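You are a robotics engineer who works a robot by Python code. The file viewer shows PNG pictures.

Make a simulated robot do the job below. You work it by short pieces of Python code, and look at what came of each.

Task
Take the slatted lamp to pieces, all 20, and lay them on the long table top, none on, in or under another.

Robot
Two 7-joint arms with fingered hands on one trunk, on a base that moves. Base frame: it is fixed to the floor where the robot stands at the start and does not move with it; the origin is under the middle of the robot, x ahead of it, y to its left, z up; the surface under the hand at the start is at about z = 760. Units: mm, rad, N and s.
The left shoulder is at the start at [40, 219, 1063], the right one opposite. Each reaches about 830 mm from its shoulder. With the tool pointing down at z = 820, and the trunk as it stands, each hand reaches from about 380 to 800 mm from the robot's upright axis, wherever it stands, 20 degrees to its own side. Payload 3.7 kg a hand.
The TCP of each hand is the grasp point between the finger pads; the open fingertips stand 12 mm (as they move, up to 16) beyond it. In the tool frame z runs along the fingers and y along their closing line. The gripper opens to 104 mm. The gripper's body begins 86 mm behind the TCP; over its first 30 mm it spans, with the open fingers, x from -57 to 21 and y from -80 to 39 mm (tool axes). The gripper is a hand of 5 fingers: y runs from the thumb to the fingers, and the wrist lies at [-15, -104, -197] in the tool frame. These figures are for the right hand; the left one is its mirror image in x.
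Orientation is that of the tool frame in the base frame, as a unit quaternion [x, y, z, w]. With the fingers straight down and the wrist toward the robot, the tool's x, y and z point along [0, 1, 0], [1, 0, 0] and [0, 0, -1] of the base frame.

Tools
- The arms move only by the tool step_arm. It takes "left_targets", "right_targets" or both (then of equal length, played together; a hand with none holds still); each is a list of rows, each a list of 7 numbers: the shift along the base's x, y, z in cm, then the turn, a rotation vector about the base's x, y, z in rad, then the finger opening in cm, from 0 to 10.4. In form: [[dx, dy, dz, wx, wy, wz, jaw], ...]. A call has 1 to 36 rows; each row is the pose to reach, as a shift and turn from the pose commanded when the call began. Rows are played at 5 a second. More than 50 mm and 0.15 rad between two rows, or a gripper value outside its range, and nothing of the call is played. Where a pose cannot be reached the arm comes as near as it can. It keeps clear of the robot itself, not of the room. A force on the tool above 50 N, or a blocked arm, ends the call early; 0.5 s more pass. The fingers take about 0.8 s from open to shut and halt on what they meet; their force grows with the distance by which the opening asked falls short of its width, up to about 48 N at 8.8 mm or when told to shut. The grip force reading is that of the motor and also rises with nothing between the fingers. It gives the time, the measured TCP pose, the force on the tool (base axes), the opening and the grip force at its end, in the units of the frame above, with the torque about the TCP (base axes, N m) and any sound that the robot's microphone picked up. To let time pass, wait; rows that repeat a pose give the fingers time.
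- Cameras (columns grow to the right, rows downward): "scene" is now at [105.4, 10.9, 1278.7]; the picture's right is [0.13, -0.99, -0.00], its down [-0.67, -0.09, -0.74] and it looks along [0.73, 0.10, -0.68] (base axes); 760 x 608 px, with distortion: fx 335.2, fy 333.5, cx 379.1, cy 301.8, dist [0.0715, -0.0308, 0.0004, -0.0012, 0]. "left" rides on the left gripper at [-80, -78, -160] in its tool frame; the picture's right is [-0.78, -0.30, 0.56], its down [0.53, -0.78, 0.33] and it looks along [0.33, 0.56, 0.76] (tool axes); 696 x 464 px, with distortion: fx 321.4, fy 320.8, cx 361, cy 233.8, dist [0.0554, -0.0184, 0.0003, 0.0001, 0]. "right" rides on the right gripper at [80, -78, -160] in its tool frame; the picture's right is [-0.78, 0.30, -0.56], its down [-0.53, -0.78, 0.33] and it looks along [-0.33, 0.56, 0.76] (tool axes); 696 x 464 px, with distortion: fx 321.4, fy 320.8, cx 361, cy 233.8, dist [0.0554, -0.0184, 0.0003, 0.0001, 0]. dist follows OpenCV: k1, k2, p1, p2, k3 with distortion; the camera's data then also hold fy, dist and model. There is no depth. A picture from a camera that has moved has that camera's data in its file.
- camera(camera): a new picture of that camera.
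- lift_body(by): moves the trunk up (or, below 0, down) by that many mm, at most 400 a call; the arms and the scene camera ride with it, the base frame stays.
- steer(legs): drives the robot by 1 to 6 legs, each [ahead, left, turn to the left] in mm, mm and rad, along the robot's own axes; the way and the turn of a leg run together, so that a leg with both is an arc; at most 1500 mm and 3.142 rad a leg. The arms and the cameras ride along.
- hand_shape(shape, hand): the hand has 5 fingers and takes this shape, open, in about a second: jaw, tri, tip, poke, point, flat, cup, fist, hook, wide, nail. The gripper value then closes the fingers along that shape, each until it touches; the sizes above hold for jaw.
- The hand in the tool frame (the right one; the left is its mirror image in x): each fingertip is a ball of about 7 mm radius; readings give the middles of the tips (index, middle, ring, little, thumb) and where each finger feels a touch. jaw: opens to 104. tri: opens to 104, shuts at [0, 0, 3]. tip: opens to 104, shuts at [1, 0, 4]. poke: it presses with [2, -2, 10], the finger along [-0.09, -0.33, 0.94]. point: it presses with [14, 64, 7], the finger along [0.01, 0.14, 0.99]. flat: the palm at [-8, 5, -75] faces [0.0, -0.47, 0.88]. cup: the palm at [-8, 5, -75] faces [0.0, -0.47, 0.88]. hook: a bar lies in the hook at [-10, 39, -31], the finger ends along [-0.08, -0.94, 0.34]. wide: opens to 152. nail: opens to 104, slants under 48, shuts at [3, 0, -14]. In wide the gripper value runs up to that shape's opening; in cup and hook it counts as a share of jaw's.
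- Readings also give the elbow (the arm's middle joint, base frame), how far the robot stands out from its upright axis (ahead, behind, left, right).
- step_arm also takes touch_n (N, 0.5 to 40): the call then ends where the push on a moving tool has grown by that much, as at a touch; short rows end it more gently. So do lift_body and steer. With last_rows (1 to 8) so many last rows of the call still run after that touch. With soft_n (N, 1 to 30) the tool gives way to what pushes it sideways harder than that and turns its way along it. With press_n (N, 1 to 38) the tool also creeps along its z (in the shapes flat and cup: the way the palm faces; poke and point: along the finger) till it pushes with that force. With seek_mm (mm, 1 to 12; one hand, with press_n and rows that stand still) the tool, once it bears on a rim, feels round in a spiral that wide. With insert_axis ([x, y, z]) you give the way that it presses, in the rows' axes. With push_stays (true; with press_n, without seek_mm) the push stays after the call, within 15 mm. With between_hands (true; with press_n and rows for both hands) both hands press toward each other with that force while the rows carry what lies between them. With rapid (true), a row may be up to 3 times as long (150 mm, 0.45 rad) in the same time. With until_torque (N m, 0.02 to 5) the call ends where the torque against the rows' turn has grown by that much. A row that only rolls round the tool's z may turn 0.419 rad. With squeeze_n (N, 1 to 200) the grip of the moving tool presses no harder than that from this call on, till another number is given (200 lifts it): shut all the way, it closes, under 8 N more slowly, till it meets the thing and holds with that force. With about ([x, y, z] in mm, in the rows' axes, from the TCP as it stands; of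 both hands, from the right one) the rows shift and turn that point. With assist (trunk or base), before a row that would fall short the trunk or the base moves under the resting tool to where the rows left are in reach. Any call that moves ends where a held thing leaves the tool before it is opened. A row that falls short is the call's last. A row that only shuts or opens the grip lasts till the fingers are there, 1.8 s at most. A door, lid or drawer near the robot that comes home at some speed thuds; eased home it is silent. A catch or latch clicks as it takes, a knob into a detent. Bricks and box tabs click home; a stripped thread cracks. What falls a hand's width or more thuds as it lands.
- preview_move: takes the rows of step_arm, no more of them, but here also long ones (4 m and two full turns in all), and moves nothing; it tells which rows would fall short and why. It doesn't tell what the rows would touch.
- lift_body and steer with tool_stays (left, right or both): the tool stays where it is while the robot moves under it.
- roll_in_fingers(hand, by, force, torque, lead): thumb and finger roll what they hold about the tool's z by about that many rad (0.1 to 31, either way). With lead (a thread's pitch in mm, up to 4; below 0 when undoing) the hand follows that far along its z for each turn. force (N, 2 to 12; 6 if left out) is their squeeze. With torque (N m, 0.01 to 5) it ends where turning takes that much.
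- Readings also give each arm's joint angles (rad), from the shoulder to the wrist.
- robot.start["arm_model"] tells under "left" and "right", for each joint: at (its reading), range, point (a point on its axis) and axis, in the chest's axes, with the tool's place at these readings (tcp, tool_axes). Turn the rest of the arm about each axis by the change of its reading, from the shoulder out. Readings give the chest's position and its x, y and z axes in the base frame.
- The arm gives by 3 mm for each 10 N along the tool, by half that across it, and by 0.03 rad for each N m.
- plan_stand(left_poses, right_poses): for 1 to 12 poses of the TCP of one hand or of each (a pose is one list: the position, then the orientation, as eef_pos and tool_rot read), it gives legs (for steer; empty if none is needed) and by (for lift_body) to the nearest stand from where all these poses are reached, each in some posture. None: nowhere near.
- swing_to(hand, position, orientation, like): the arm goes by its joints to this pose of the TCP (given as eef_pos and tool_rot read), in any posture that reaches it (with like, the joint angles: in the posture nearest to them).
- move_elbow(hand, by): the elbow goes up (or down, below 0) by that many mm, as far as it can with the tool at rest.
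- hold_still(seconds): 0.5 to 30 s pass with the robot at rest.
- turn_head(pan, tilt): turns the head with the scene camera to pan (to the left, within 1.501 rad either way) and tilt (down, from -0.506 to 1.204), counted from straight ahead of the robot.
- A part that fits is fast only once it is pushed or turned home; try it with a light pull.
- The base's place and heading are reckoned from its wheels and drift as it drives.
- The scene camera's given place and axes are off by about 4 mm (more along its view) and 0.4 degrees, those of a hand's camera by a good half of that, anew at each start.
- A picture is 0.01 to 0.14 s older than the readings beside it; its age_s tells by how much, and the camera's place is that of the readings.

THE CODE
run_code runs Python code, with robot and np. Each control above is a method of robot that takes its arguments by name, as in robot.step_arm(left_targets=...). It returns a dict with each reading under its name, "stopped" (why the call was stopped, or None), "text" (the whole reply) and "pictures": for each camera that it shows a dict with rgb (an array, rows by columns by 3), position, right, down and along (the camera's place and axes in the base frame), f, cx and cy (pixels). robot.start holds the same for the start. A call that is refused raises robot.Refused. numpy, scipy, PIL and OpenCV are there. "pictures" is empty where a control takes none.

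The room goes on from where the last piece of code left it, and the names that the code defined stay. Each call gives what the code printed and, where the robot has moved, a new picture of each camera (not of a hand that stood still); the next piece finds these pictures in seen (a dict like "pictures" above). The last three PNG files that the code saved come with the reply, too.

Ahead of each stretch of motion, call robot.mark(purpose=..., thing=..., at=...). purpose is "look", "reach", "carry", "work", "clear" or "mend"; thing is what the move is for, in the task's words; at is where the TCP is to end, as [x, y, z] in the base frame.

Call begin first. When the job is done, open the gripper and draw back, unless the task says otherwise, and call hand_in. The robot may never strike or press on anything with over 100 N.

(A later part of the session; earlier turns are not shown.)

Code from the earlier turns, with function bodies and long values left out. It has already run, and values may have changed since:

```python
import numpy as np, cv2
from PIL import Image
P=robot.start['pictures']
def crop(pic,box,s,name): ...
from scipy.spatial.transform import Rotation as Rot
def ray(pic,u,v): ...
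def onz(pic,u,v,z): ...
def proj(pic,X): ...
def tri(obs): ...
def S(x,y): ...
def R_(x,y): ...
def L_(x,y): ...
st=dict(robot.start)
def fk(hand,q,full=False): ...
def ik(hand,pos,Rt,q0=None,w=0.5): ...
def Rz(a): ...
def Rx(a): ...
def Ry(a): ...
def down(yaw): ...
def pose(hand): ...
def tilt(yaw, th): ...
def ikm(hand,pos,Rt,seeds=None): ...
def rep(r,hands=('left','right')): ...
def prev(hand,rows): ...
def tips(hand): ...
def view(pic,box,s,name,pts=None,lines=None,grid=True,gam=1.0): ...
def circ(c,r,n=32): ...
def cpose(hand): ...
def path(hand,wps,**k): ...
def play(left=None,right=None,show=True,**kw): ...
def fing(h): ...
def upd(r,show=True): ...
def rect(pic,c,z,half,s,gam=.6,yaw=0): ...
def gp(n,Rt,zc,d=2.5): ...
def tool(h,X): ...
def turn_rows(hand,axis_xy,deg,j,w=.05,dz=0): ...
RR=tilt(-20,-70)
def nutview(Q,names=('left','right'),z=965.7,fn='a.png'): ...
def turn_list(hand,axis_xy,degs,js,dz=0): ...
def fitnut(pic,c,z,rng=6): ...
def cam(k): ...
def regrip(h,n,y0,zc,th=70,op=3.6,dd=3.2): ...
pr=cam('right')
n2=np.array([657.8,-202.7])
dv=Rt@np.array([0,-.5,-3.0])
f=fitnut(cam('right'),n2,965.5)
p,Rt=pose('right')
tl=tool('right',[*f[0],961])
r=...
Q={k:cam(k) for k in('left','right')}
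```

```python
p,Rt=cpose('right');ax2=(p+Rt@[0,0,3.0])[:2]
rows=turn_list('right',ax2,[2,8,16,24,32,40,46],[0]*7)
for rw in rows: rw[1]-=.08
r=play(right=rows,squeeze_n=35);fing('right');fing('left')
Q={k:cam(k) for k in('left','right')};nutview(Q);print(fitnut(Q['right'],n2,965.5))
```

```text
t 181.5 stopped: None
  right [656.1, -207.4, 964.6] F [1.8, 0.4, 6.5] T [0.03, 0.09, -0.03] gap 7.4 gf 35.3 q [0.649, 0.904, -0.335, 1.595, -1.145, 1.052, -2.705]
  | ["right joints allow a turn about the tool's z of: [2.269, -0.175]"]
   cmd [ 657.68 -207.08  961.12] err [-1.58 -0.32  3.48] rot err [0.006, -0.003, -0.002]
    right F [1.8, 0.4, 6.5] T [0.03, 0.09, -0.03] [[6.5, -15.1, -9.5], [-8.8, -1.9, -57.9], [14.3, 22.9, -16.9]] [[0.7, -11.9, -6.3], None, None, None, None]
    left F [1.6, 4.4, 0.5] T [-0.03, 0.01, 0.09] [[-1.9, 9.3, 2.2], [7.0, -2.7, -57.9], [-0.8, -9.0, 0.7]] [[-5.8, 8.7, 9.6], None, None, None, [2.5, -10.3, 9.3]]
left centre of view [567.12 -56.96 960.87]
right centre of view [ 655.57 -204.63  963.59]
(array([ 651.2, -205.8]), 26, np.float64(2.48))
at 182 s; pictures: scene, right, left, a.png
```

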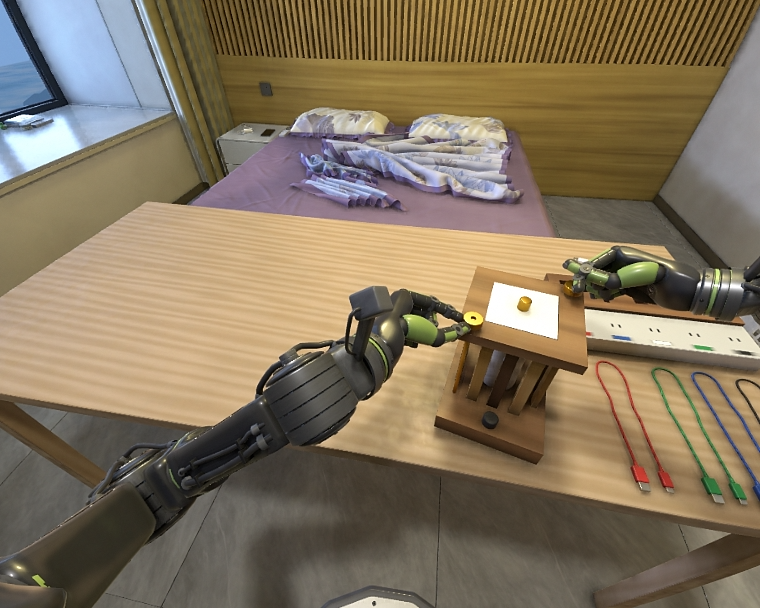

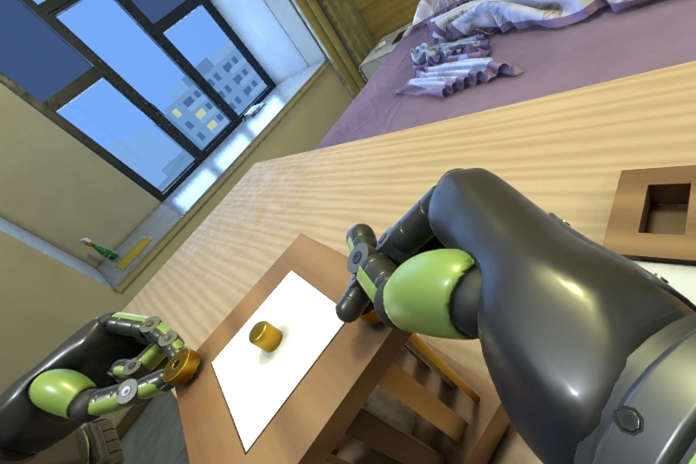

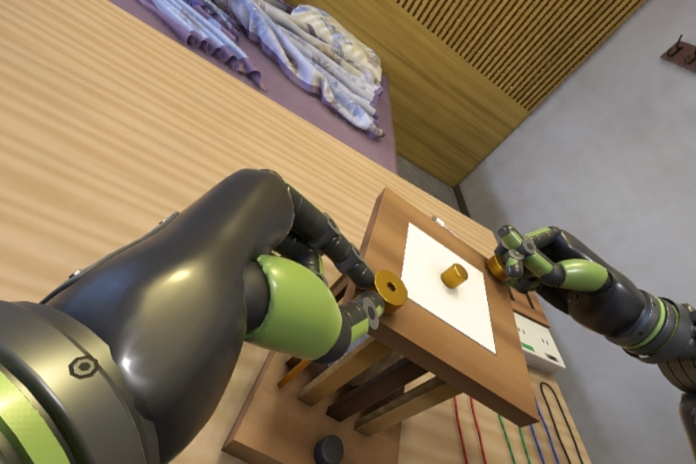

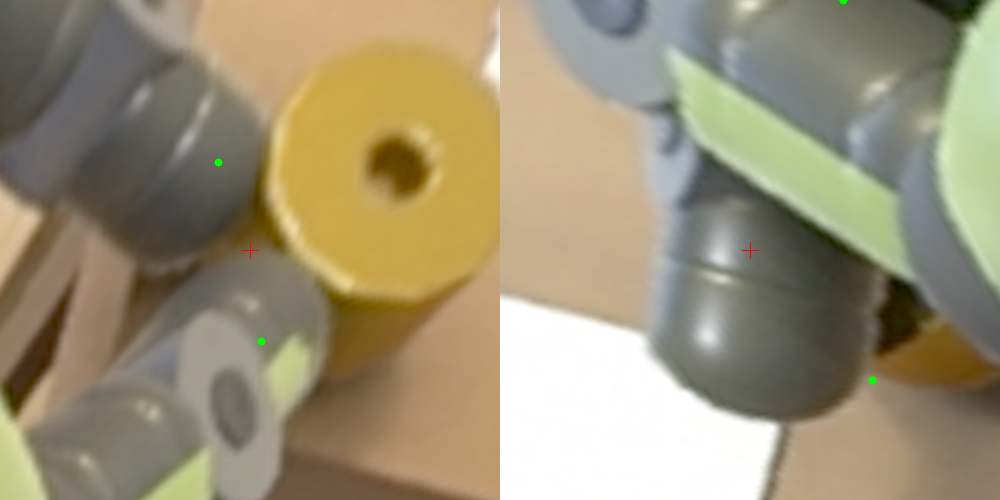

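```python
robot.mark(purpose='mend',thing='far nut of the lamp',at=[655,-215,975])
r=play(left=[[0,0,0,0,0,0,2.5],[0,0,0.1,0,0,0,3.6]],right=[[0,0,.4,0,0,0,1.5],[0,0,.9,0,0,0,2.5],[0,0,1.3,0,0,0,3.6],[0,0,1.5,0,0,0,4.4]],show=False)
RR=tilt(-30,-84)
r=play(right=path('right',[(gp([656,-214],RR,977,3),RR,4.2)],w=.13))
fing('left');fing('right')
P18={k:cam(k) for k in('left','right','scene')}
view(P18['scene'],(420,250,600,470),5,'b.png',gam=.8)
f2=fitnut(P18['right'],[656,-213],965.5,8);f1=fitnut(P18['left'],[572,-70],965.7,8);print(f1,f2)
Image.fromarray(np.hstack([rect(P18['left'],f1[0],965.7,25,10),rect(P18['right'],f2[0],965.5,25,10)])).save('a.png')
```

```text
cmd [567.75 -55.4  962.39] err [-1.55  0.3   0.91] rot err [0.002, -0.001, 0.001]
   cmd [ 657.68 -207.08  976.12] err [-0.68  0.08 -0.52] rot err [0.006, 0.0, 0.003]
t 185.3 stopped: None
  right [652.5, -216.5, 977.0] F [-0.7, -0.1, 0.3] T [0.02, 0.01, -0.01] gap 43.1 gf 0.0 q [0.115, 0.857, -0.04, 2.189, -2.409, 0.555, -1.389]
  | ["right joints allow a turn about the tool's z of: [6.283, -2.618]"]
   cmd [ 654.51 -216.58  977.31] err [-2.01  0.08 -0.31] rot err [0.007, -0.006, 0.0]
    left F [-0.8, -0.5, 0.2] T [0.0, 0.01, -0.02] [[-0.7, 24.5, 4.0], [8.8, -4.3, -47.7], [-0.2, -25.9, 2.8]] None
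    right F [-0.7, -0.1, 0.3] T [0.02, 0.01, -0.01] [[0.5, 27.5, 3.3], [-8.5, -3.6, -47.4], [0.7, -29.2, 3.4]] None
(array([575.5, -71.3]), 8, np.float64(3.4)) (array([ 658.5, -218.6]), 12, np.float64(3.43))
at 185 s; pictures: scene, right, left, b.png, a.png
```

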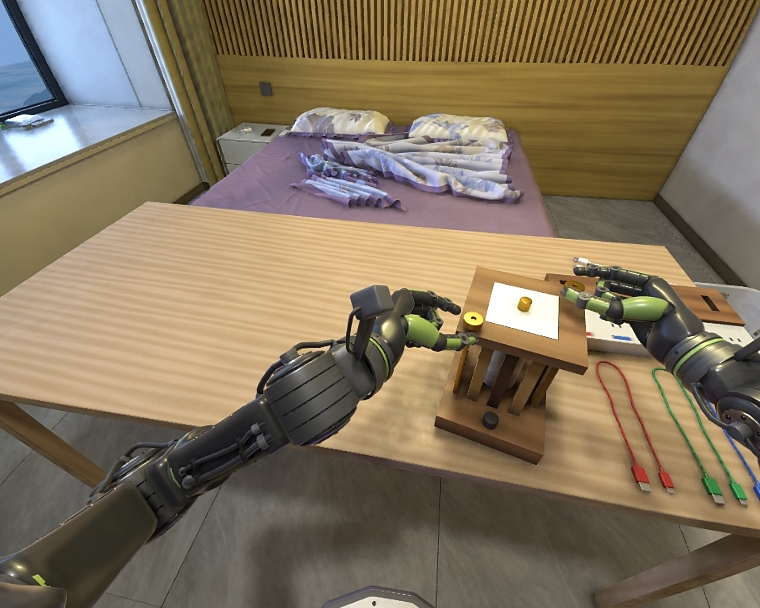

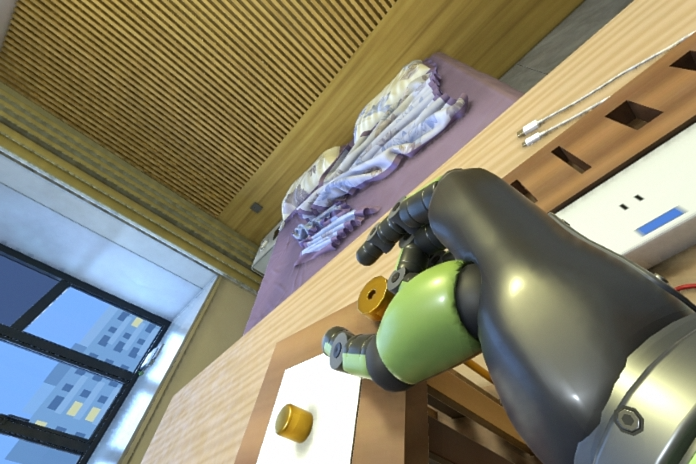

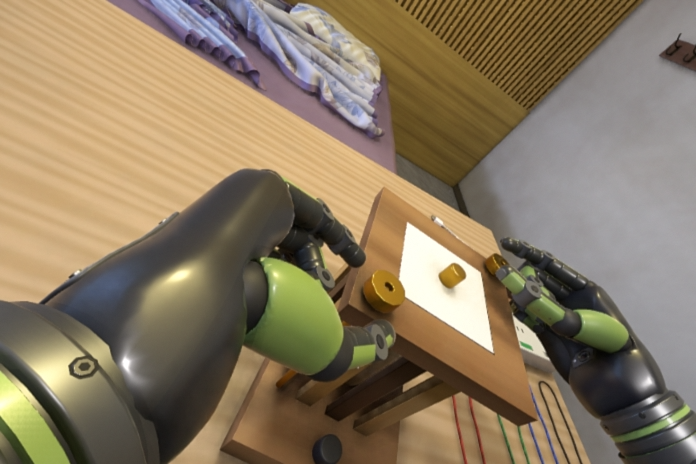

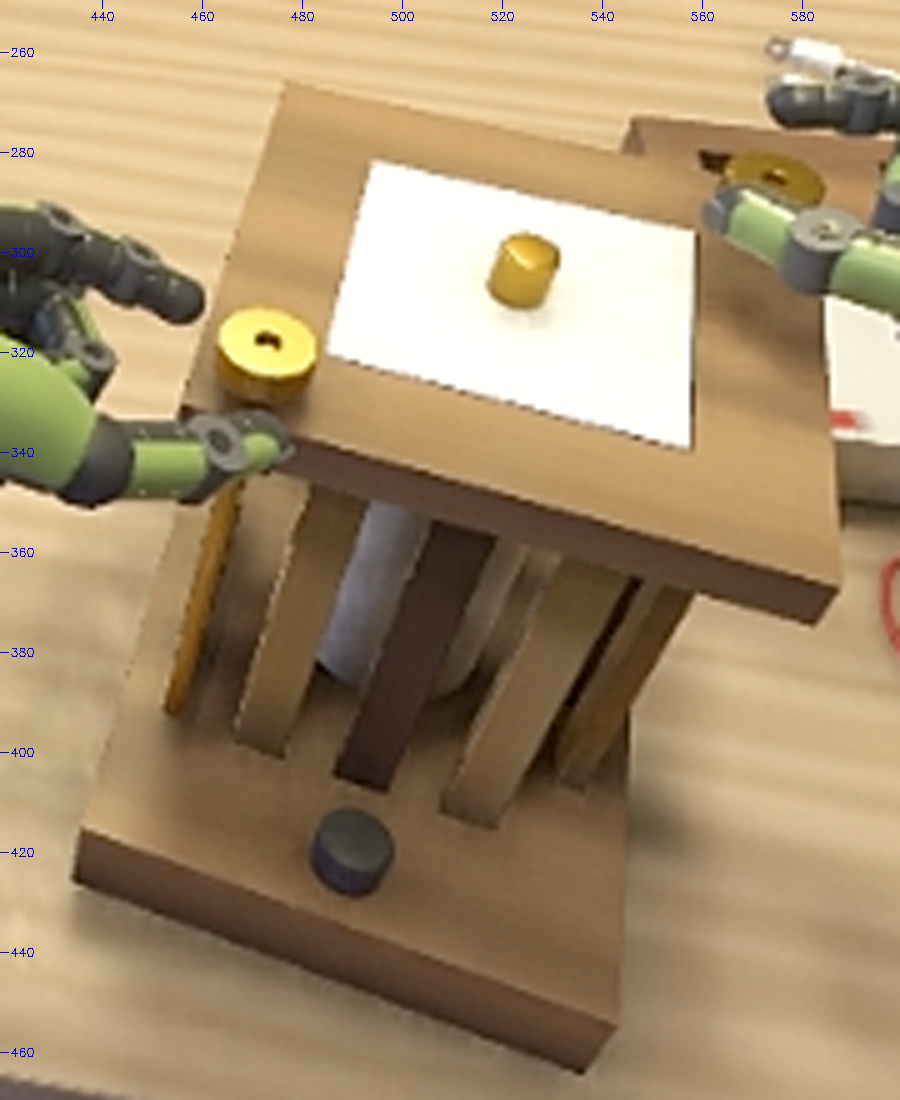

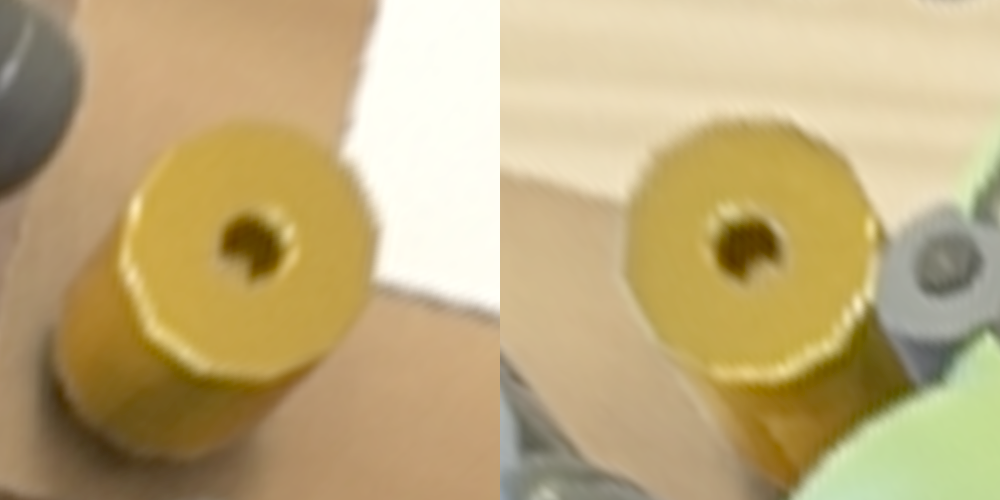

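```python
r=robot.camera(camera='right');print([k for k in r.keys()])
# camera mount in the tool frame, from the start readings
MNT={}
for h in('left','right'):
    p=np.array(robot.start[h+'_eef_pos']);Rt=Rot.from_quat(robot.start[h+'_tool_rot']).as_matrix();pc=P[h]
    MNT[h]=((np.array(pc['position'])-p)@Rt,Rt.T@np.array([pc['right'],pc['down'],pc['along']]).T)
    print(h,MNT[h][0])
def toolpose(h,pic):
    C=np.array([pic['right'],pic['down'],pic['along']]).T;Rt=C@MNT[h][1].T
    return np.array(pic['position'])-Rt@MNT[h][0],Rt
PXO={'left':np.array([5.5,3.5]),'right':np.array([-2.,1.])}
def cal(h,pic):
    q=dict(pic);q['cx']=pic['cx']-PXO[h][0];q['cy']=pic['cy']-PXO[h][1];return q
def nutrel(h,guess,z,rng=6):
    pic=cal(h,cam(h));f=fitnut(pic,guess,z,rng);p,Rt=toolpose(h,pic)
    tl=(np.array([*f[0],(p+Rt@[0,0,3])[2]])-p)@Rt
    print('  nut',h,f,'in tool',tl,'tcp',p);return f,tl,pic
print(onz(P18['scene'],473,317.7,965.7),onz(P18['scene'],574.5,285,965.5))
f1,_,_=nutrel('left',[572,-70],965.7);f2,_,_=nutrel('right',[657,-217],965.5)
```

```text
['stopped', 'text', 'taken', 'pictures']
left [ -81.33  -79.23 -159.97]
right [  80.9   -78.15 -158.28]
[571.28 -70.78 965.7 ] [ 659.09 -219.31  965.5 ]
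  nut left (array([574.1, -75.3]), 8, np.float64(3.29)) in tool [-6.09  0.07 19.71] tcp [567.3  -55.86 962.71]
  nut right (array([ 658.8, -217. ]), 12, np.float64(3.31)) in tool [0.02 6.   3.35] tcp [ 651.93 -216.93  976.62]
at 185 s; pictures: none, as the robot has not moved
```

```python
NOM={'left':np.array([-80,-78,-160.]),'right':np.array([80,-78,-160.])}
def synth(h,pic):
    p,Rt=pose(h);q=cal(h,pic);C=Rt@MNT[h][1]
    q['position']=p+Rt@NOM[h];q['right'],q['down'],q['along']=C.T;return q
def nutrel(h,guess,z,rng=6):
    pic=synth(h,cam(h));f=fitnut(pic,guess,z,rng);p,Rt=pose(h)
    tl=(np.array([*f[0],(p+Rt@[0,0,3])[2]])-p)@Rt
    print('  nut',h,f,'px',proj(pic,[*f[0],z])[0],'in tool',tl,'tcp',p);return f,tl,pic
f1,_,_=nutrel('left',[572,-70],965.7);f2,_,_=nutrel('right',[657,-217],965.5)
n1=np.array([572.,-72.]);n2=np.array([658.3,-217.5])
RL=tilt(0,70)
robot.mark(purpose='reach',thing='both nuts of the lamp',at=list(gp(n2,RR,959,3.5)))
rl=path('left',[(gp(n1,RL,963,3),RL,3.8),(gp(n1,RL,958,3),RL,3.6)],v=4,w=.08,rnd=2)
rr=path('right',[(gp(n2,RR,968,3.5),RR,3.9),(gp(n2,RR,958.5,3.5),RR,3.6)],v=4,rnd=2)
r=play(left=rl+rl[-1:],right=rr+rr[-1:]);fing('left');fing('right')
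r=play(left=[[0,0,0,0,0,0,0.]]*2,right=[[0,0,0,0,0,0,0.]]*2,squeeze_n=6);fing('left');fing('right')
f1,_,pl=nutrel('left',n1,965.7);f2,_,pr=nutrel('right',n2,965.5);nutview({'left':pl,'right':pr})
```

```text
nut left (array([573.3, -73.2]), 8, np.float64(3.34)) px [388.11 286.56] in tool [-5.73  1.09 18.69] tcp [565.9 -55.1 963.4]
  nut right (array([ 658.3, -218.5]), 12, np.float64(3.36)) px [371.55 293.8 ] in tool [-0.19  6.02  1.19] tcp [ 652.5 -216.5  977. ]
t 187.6 stopped: None
  left [571.1, -69.0, 961.7] F [-0.2, -0.9, 3.9] T [-0.02, -0.07, -0.04] gap 37.9 gf 0.0 q [0.712, 0.478, -0.808, 2.227, 0.586, -0.951, 1.745]
  right [654.6, -220.2, 958.1] F [1.2, -0.1, 2.0] T [0.0, 0.03, 0.0] gap 38.0 gf 0.1 q [0.082, 0.855, -0.056, 2.154, -2.403, 0.492, -1.421]
  | ["left joints allow a turn about the tool's z of: [6.283, -1.745]", "right joints allow a turn about the tool's z of: [6.283, -2.618]"]
   cmd [572.   -69.18 959.03] err [-0.9   0.18  2.67] rot err [0.001, -0.004, -0.003]
   cmd [ 656.56 -220.51  958.87] err [-1.96  0.31 -0.77] rot err [0.006, -0.005, 0.001]
    left F [-0.2, -0.9, 3.9] T [-0.02, -0.07, -0.04] [[-0.5, 25.1, 4.2], [8.8, -4.0, -46.8], [-0.2, -25.9, 2.8]] [[4.2, 26.2, 11.8], None, None, None, None]
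    right F [1.2, -0.1, 2.0] T [0.0, 0.03, 0.0] [[-0.3, 25.0, 3.9], [-8.5, -3.6, -47.4], [0.8, -25.6, 3.4]] [None, None, None, None, [-4.8, -26.2, 2.3]]
t 189.1 stopped: None
  left [571.4, -68.7, 961.5] F [0.7, -0.5, 4.2] T [0.0, -0.02, 0.01] gap 23.3 gf 5.9 q [0.712, 0.48, -0.806, 2.229, 0.586, -0.953, 1.745]
  right [656.1, -219.5, 959.2] F [1.6, 0.4, 2.4] T [0.01, -0.01, -0.03] gap 20.1 gf 6.3 q [0.082, 0.855, -0.054, 2.154, -2.405, 0.492, -1.422]
  | ["left joints allow a turn about the tool's z of: [6.283, -1.745]", "right joints allow a turn about the tool's z of: [6.283, -2.618]"]
   cmd [572.   -69.18 959.03] err [-0.6   0.48  2.47] rot err [0.001, -0.002, -0.0]
   cmd [ 656.56 -220.51  958.87] err [-0.46  1.01  0.33] rot err [0.005, -0.006, 0.0]
    left F [0.7, -0.5, 4.2] T [0.0, -0.02, 0.01] [[-1.3, 17.6, 4.1], [8.8, -4.8, -50.8], [-0.6, -16.8, 2.9]] [[1.2, 15.2, 6.1], None, None, None, [0.9, -11.8, 3.4]]
    right F [1.6, 0.4, 2.4] T [0.01, -0.01, -0.03] [[0.6, 17.9, 3.9], [-8.7, -3.8, -49.2], [3.3, -18.4, 2.7]] [[-0.7, 12.5, 5.0], None, None, None, [-0.8, -12.0, 2.1]]
  nut left (array([573.3, -73.4]), 8, np.float64(3.65)) px [371.49 283.13] in tool [-0.64  1.9   4.77] tcp [571.4 -68.7 961.5]
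  nut right (array([ 660. , -216.8]), 12, np.float64(3.35)) px [345.32 285.93] in tool [0.12 2.03 4.3 ] tcp [ 656.1 -219.5  959.2]
left centre of view [571.4  -71.52 960.47]
right centre of view [ 657.59 -216.91  958.91]
at 189 s; pictures: scene, right, left, a.png
```

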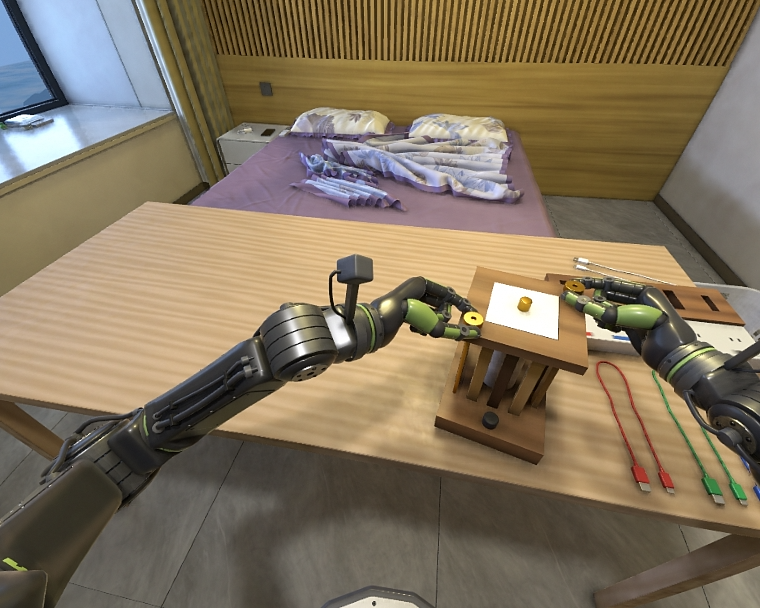

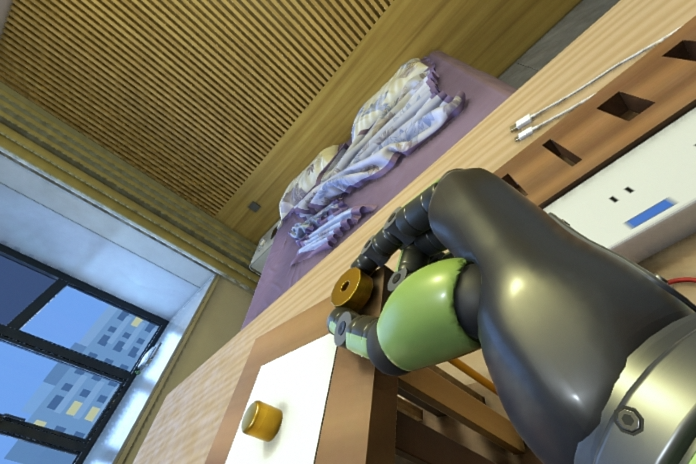

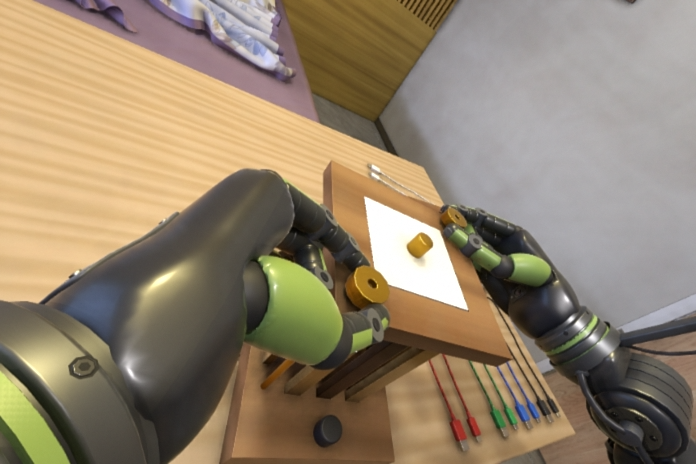

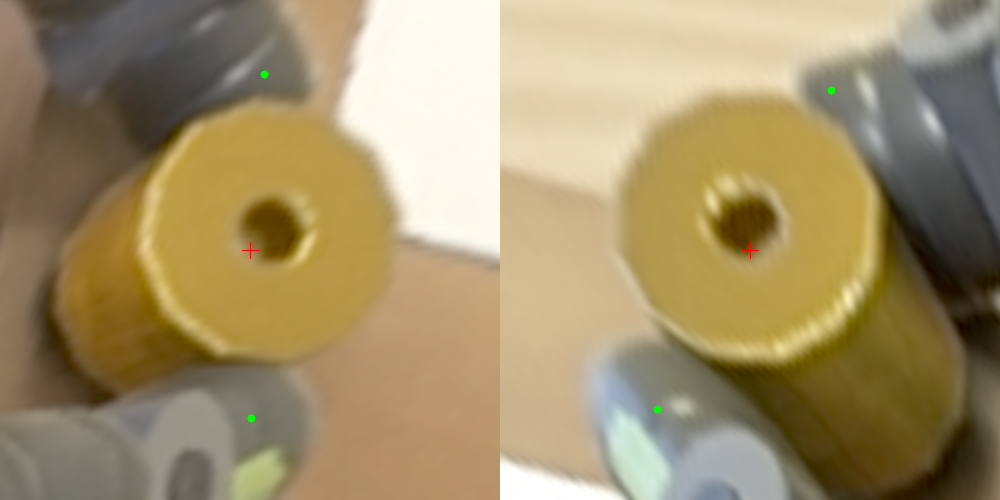

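```python
robot.mark(purpose='work',thing='far nut of the lamp',at=list(pose('right')[0]))
p,Rt=cpose('right');ax2=(p+Rt@[0,0,3.3])[:2]
rows=turn_list('right',ax2,[2,8,16,24,30],[0]*5)
for rw in rows: rw[2]-=.12
r=play(right=rows,squeeze_n=33);fing('right');fing('left')
f1,_,pl=nutrel('left',n1,965.7);f2,_,pr=nutrel('right',n2,965.5);nutview({'left':pl,'right':pr})
```

```text
t 191.3 stopped: None
  right [656.5, -213.3, 957.0] F [2.1, 9.0, 2.2] T [-0.16, -0.08, -0.11] gap 10.7 gf 33.3 q [0.353, 0.658, 0.054, 1.709, -1.339, 1.018, -2.562]
  | ["right joints allow a turn about the tool's z of: [2.269, -0.349]"]
   cmd [ 658.2  -220.95  957.67] err [-1.7   7.65 -0.67] rot err [-0.001, -0.008, 0.004]
    right F [2.1, 9.0, 2.2] T [-0.16, -0.08, -0.11] [[3.4, 3.1, 0.6], [-7.6, -0.4, -60.7], [3.0, -9.3, 0.4]] [[1.4, 8.9, -4.9], [-9.5, 9.4, -33.0], None, None, [3.2, -12.3, -8.8]]
    left F [2.4, 0.5, 6.0] T [-0.04, -0.06, 0.02] [[-1.1, 14.0, 3.6], [9.0, -1.8, -59.5], [0.5, -13.1, 2.1]] [[2.8, 13.9, 9.0], None, None, None, [5.4, -14.0, 8.9]]
  nut left (array([568.1, -72.8]), 16, np.float64(1.78)) px [375.08 293.2 ] in tool [-1.26 -3.81  6.45] tcp [571.9 -66.3 963.4]
  nut right (array([ 660.7, -222.8]), 12, np.float64(1.88)) px [358.19 276.83] in tool [-1.36  4.16 -9.43] tcp [ 656.5 -213.3  957. ]
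left centre of view [571.9  -69.12 962.38]
right centre of view [ 656.49 -210.32  956.68]
at 192 s; pictures: scene, right, left, a.png
```

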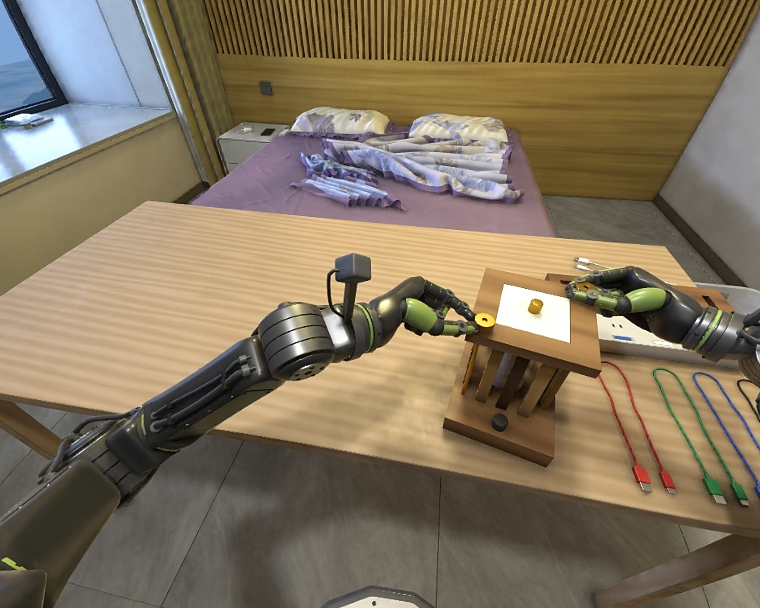

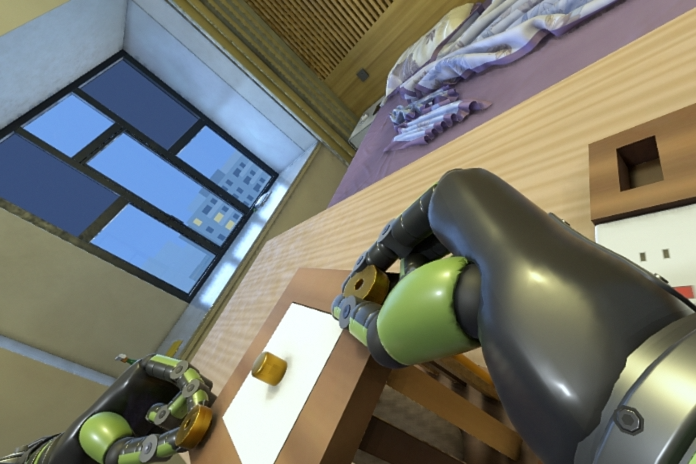

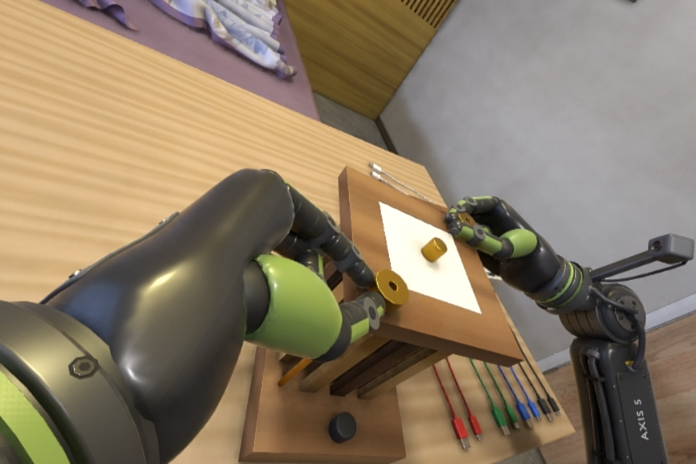

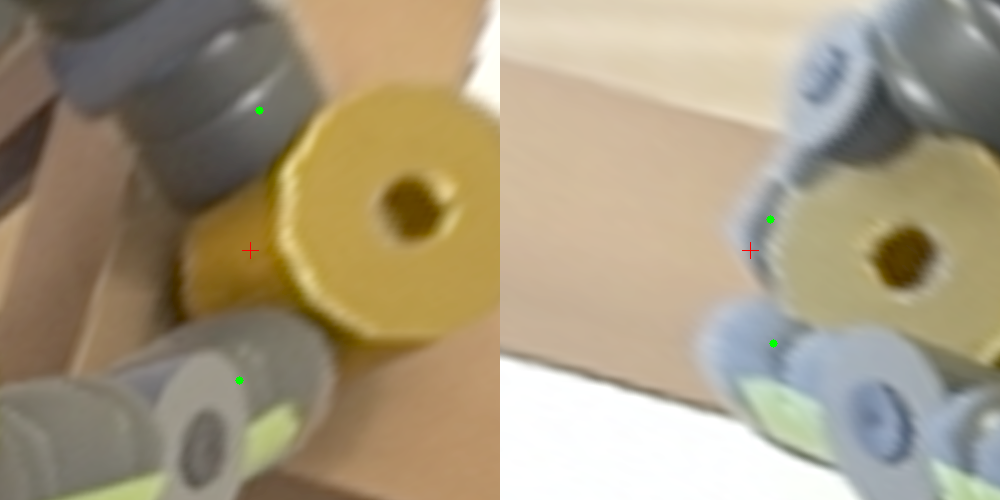

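```python
robot.mark(purpose='mend',thing='far nut of the lamp',at=[656,-232,966])
RR=tilt(-20,-78)
rr=[[0,0,0,0,0,0,3.0]]+path('right',[(gp([657,-228],RR,964,3.5),RR,4.2)],w=.1,v=3,j0=3.8)
r=play(left=[[0,0,0,0,0,0,2.8],[0,0,0.3,0,0,0,3.8]],right=rr);fing('left');fing('right')
f1,_,pl=nutrel('left',[573,-84],965.7,9);f2,_,pr=nutrel('right',[658,-229],965.5,9)
Image.fromarray(np.hstack([rect(pl,f1[0],965.7,25,10),rect(pr,f2[0],965.5,25,10)])).save('a.png')
sc=cam('scene');Image.fromarray(rect(sc,[600,-150],760,220,2.5,gam=.9)).save('b.png')
```

```text
t 195.1 stopped: None
  left [571.2, -67.5, 962.3] F [1.6, 2.2, -0.3] T [0.02, -0.02, 0.06] gap 38.5 gf 0.1 q [0.719, 0.478, -0.805, 2.231, 0.59, -0.967, 1.751]
  right [655.4, -230.0, 964.1] F [-0.6, -0.8, 0.7] T [0.0, -0.03, -0.02] gap 40.4 gf 0.1 q [0.178, 0.768, 0.091, 2.033, -1.857, 0.764, -2.021]
  | ["left joints allow a turn about the tool's z of: [6.283, -1.745]", "right joints allow a turn about the tool's z of: [6.109, -0.524]"]
   cmd [572.   -69.18 962.03] err [-0.8   1.68  0.27] rot err [0.003, 0.001, 0.006]
   cmd [ 655.83 -231.22  964.73] err [-0.43  1.22 -0.63] rot err [0.008, 0.002, 0.004]
    left F [1.6, 2.2, -0.3] T [0.02, -0.02, 0.06] [[0.4, 27.1, 4.5], [8.4, -3.2, -47.1], [-0.5, -27.4, 2.6]] [[5.3, 29.2, 10.9], None, None, None, None]
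    right F [-0.6, -0.8, 0.7] T [0.0, -0.03, -0.02] [[-0.4, 28.2, 4.2], [-9.1, -3.5, -47.2], [0.1, -29.9, 2.7]] None
  nut left (array([568.5, -88.5]), 24, np.float64(3.36)) px [393.12 291.21] in tool [-6.26 -2.83 20.06] tcp [571.2 -67.5 962.3]
  nut right (array([ 658.1, -231. ]), 24, np.float64(3.37)) px [356.23 287.57] in tool [-0.59  2.88  0.09] tcp [ 655.4 -230.   964.1]
at 195 s; pictures: scene, right, left, a.png, b.png
```

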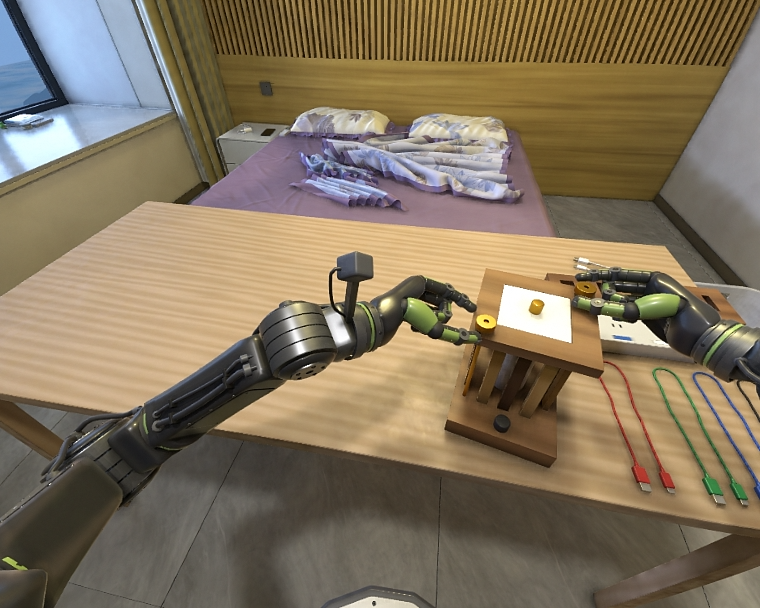

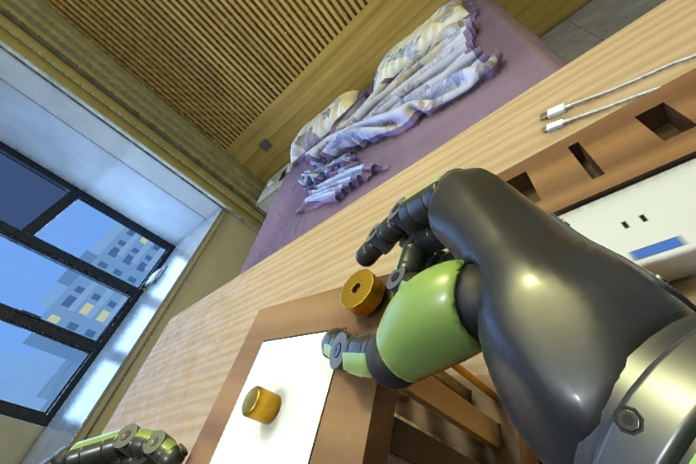

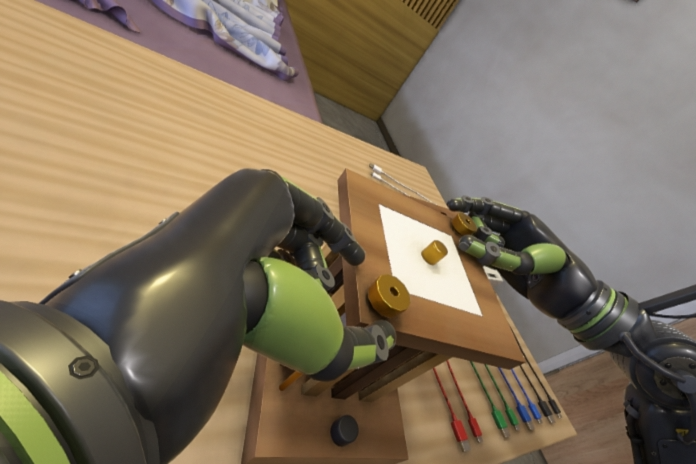

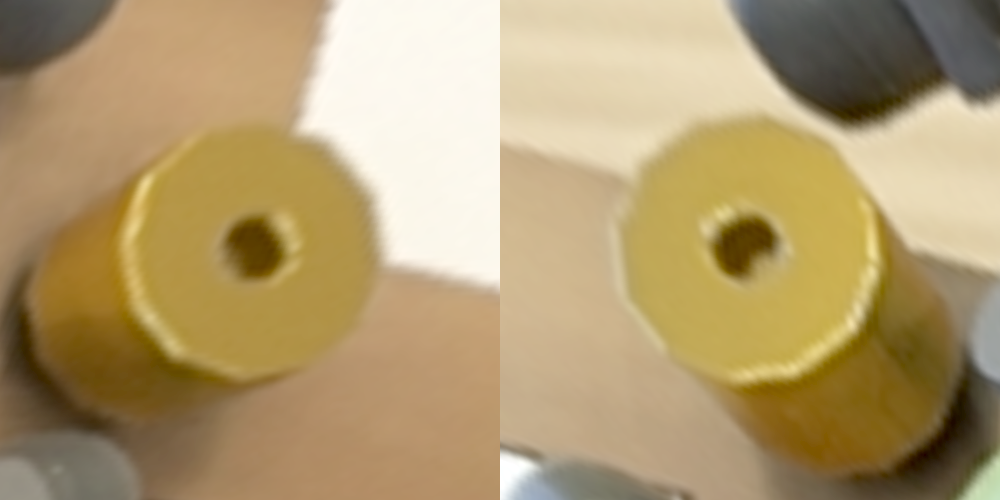

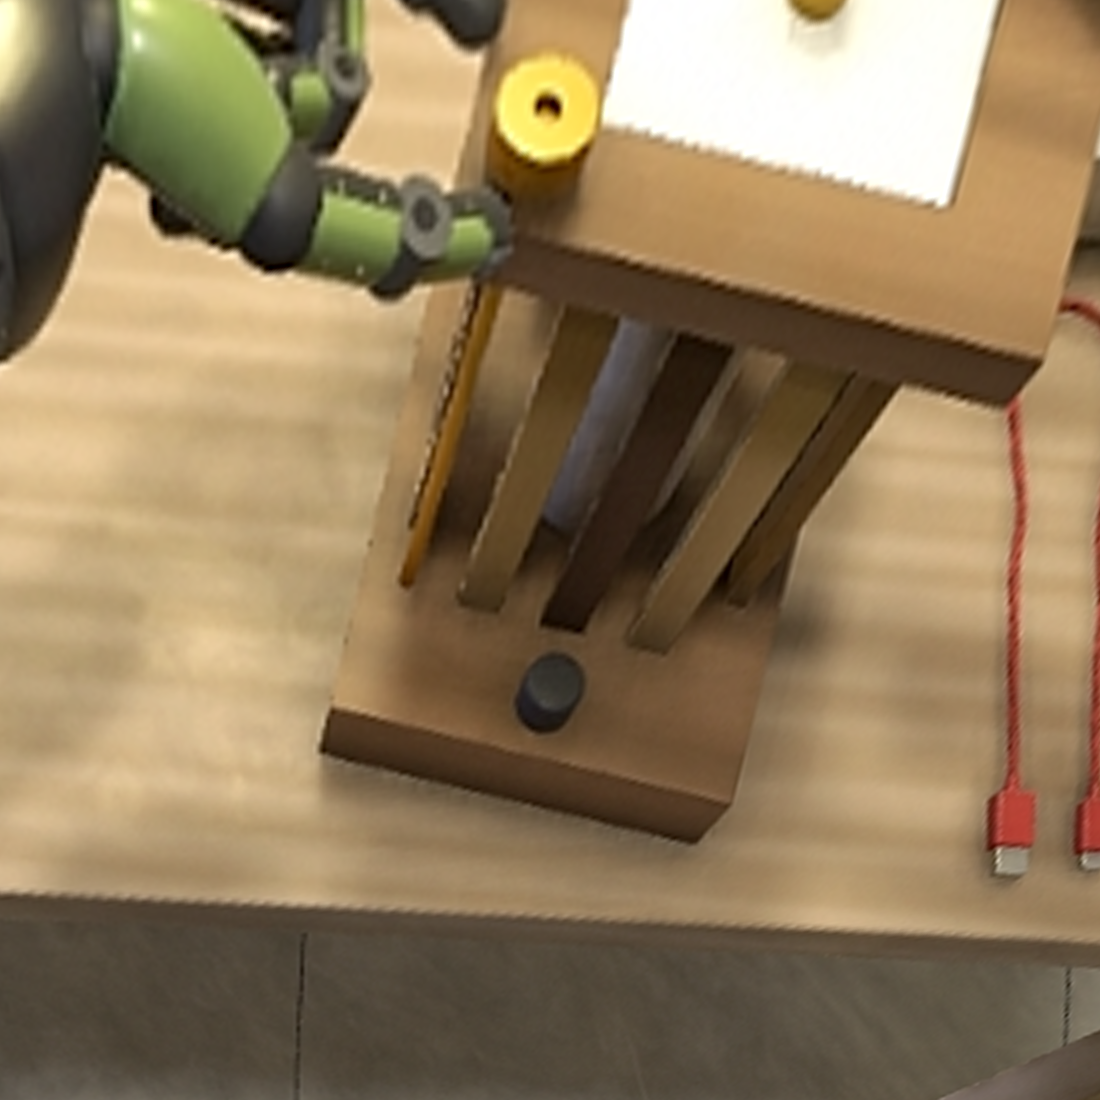

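```python
print(onz(sc,486,321.5,965.7),onz(sc,587,287,965.5))
n1=np.array([567.5,-86.5]);n2=np.array([657.3,-231.])
RL=tilt(-5,70);RR=tilt(-30,-78)
robot.mark(purpose='work',thing='far nut of the lamp',at=list(gp(n2,RR,960,5)))
rl=path('left',[(gp(n1,RL,962.5,-2),RL,3.8),(gp(n1,RL,960.5,-2),RL,3.6)],v=5,w=.08,rnd=2)
rr=path('right',[(gp(n2,RR,959.5,5),RR,3.7)],v=2,w=.06)
r=play(left=rl+rl[-1:],right=rr+rr[-1:],show=False)
r=play(left=[[0,0,0,0,0,0,0.]]*2,right=[[0,0,0,0,0,0,0.]]*2,squeeze_n=6);fing('left');fing('right')
f1,_,pl=nutrel('left',n1,965.7);f2,_,pr=nutrel('right',n2,965.5);nutview({'left':pl,'right':pr})
```

```text
[566.05 -86.09 965.7 ] [ 656.06 -234.09  965.5 ]
   cmd [567.34 -88.37 959.82] err [-1.64  0.27  1.88] rot err [-0.003, -0.0, -0.002]
   cmd [ 654.85 -235.24  960.54] err [0.05 1.24 1.26] rot err [0.005, -0.005, 0.003]
t 199.1 stopped: None
  left [566.6, -88.0, 961.7] F [1.4, -1.1, 3.7] T [-0.01, -0.03, 0.04] gap 18.6 gf 5.4 q [0.768, 0.463, -0.852, 2.173, 0.682, -0.895, 1.688]
  right [655.5, -234.8, 960.1] F [1.2, -0.8, 0.5] T [0.04, 0.02, 0.01] gap 16.7 gf 6.2 q [0.122, 0.672, 0.127, 2.161, -2.225, 0.803, -1.759]
  | ["left joints allow a turn about the tool's z of: [6.283, -1.92]", "right joints allow a turn about the tool's z of: [6.283, -0.349]"]
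   cmd [567.34 -88.37 959.82] err [-0.74  0.37  1.88] rot err [-0.003, 0.001, 0.0]
   cmd [ 654.85 -235.24  960.54] err [ 0.65  0.44 -0.44] rot err [0.003, -0.003, 0.003]
    left F [1.4, -1.1, 3.7] T [-0.01, -0.03, 0.04] [[-1.1, 18.1, 3.9], [9.0, -3.2, -54.2], [-0.7, -16.6, 3.5]] [[1.4, 16.2, 7.0], None, None, None, [1.1, -11.9, 3.1]]
    right F [1.2, -0.8, 0.5] T [0.04, 0.02, 0.01] [[1.6, 14.6, 5.1], [-7.5, -2.9, -54.2], [0.9, -19.4, 2.5]] [[0.1, 10.8, 5.1], None, None, None, [0.1, -14.6, 4.1]]
  nut left (array([569.5, -88. ]), 24, np.float64(3.64)) px [364.45 281.62] in tool [1.04 2.89 0.11] tcp [566.6 -88.  961.7]
  nut right (array([ 658. , -231.4]), 22, np.float64(3.67)) px [345.75 288.41] in tool [0.26 0.48 4.23] tcp [ 655.5 -234.8  960.1]
left centre of view [566.35 -90.81 960.68]
right centre of view [ 656.96 -232.25  959.49]
at 199 s; pictures: scene, right, left, a.png
```

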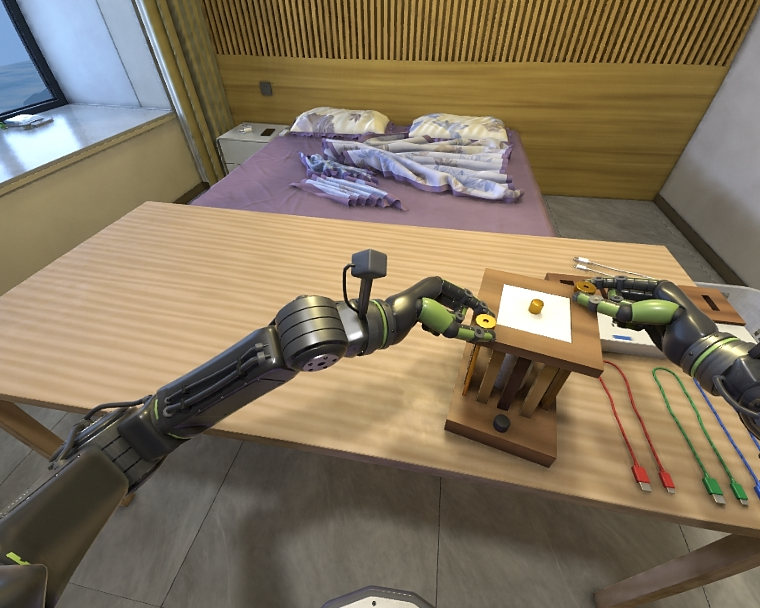

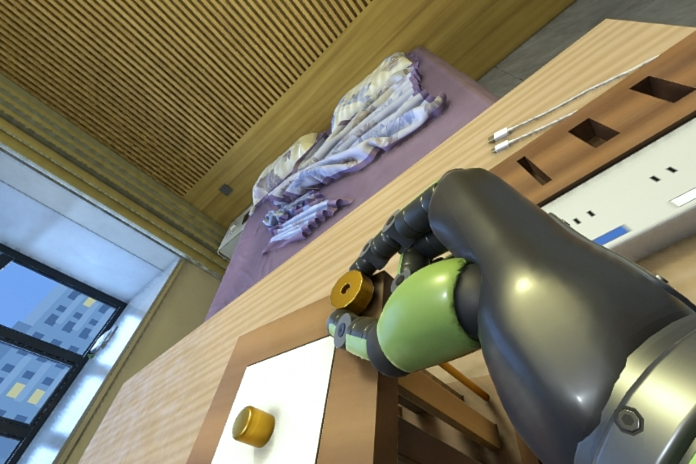

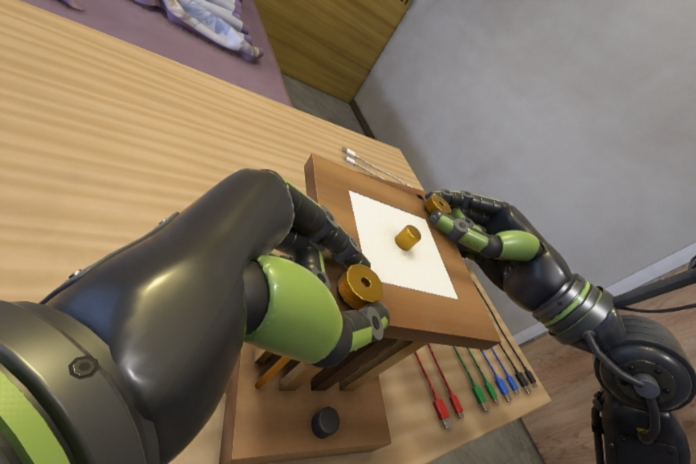

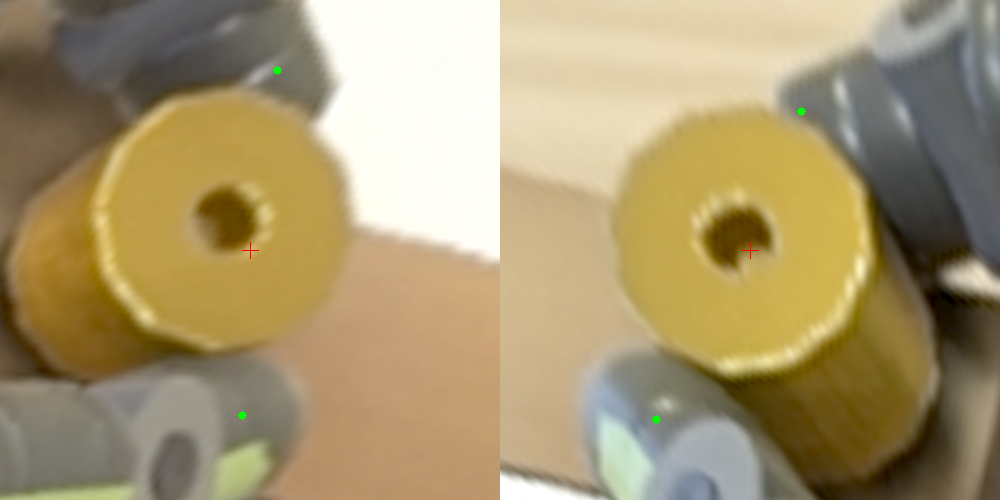

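```python
def hard(degs,sq=35,out=1.5,op=3.7):
    p,Rt=cpose('right');ax=(p+Rt@[0,0,3.8])[:2]
    rows=turn_list('right',ax,degs+[degs[-1]+2]*2,[0]*len(degs)+[op,op])
    for i,rw in enumerate(rows): rw[1]-=.1*out*min(1,(i+1)/2);rw[2]-=.05
    play(right=rows,squeeze_n=sq);fing('right');fing('left')
hard([1,8,16,24])
f1,_,pl=nutrel('left',n1,965.7);f2,_,pr=nutrel('right',n2,965.5);nutview({'left':pl,'right':pr})
```

```text
t 200.8 stopped: None
  right [656.6, -237.1, 960.1] F [0.2, 0.2, 0.4] T [-0.01, 0.03, -0.03] gap 41.0 gf 0.1 q [0.328, 0.808, 0.019, 1.766, -1.361, 0.93, -2.496]
  | ["right joints allow a turn about the tool's z of: [2.443, -0.349]"]
   cmd [ 656.45 -237.22  960.04] err [0.15 0.12 0.06] rot err [0.003, -0.001, 0.002]
    right F [0.2, 0.2, 0.4] T [-0.01, 0.03, -0.03] [[0.3, 28.1, 4.3], [-8.0, -2.0, -53.3], [1.9, -28.0, 2.4]] [None, None, None, None, [-5.3, -28.3, 4.1]]
    left F [1.3, -0.7, 3.7] T [0.0, -0.06, 0.0] [[-1.1, 18.1, 3.9], [9.1, -1.5, -58.6], [-0.2, -16.0, 2.6]] [[0.4, 15.0, 6.3], None, None, None, [1.7, -11.4, 3.6]]
  nut left (array([569.2, -88. ]), 24, np.float64(3.66)) px [364.34 282.3 ] in tool [ 1.11  2.47 -0.04] tcp [566.7 -88.2 961.8]
  nut right (array([ 658.6, -229.3]), 10, np.float64(3.0)) px [342.18 287.61] in tool [1.02 1.46 7.88] tcp [ 656.6 -237.1  960.1]
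left centre of view [566.45 -91.01 960.78]
right centre of view [ 656.8  -234.17  959.48]
at 201 s; pictures: scene, right, a.png
```

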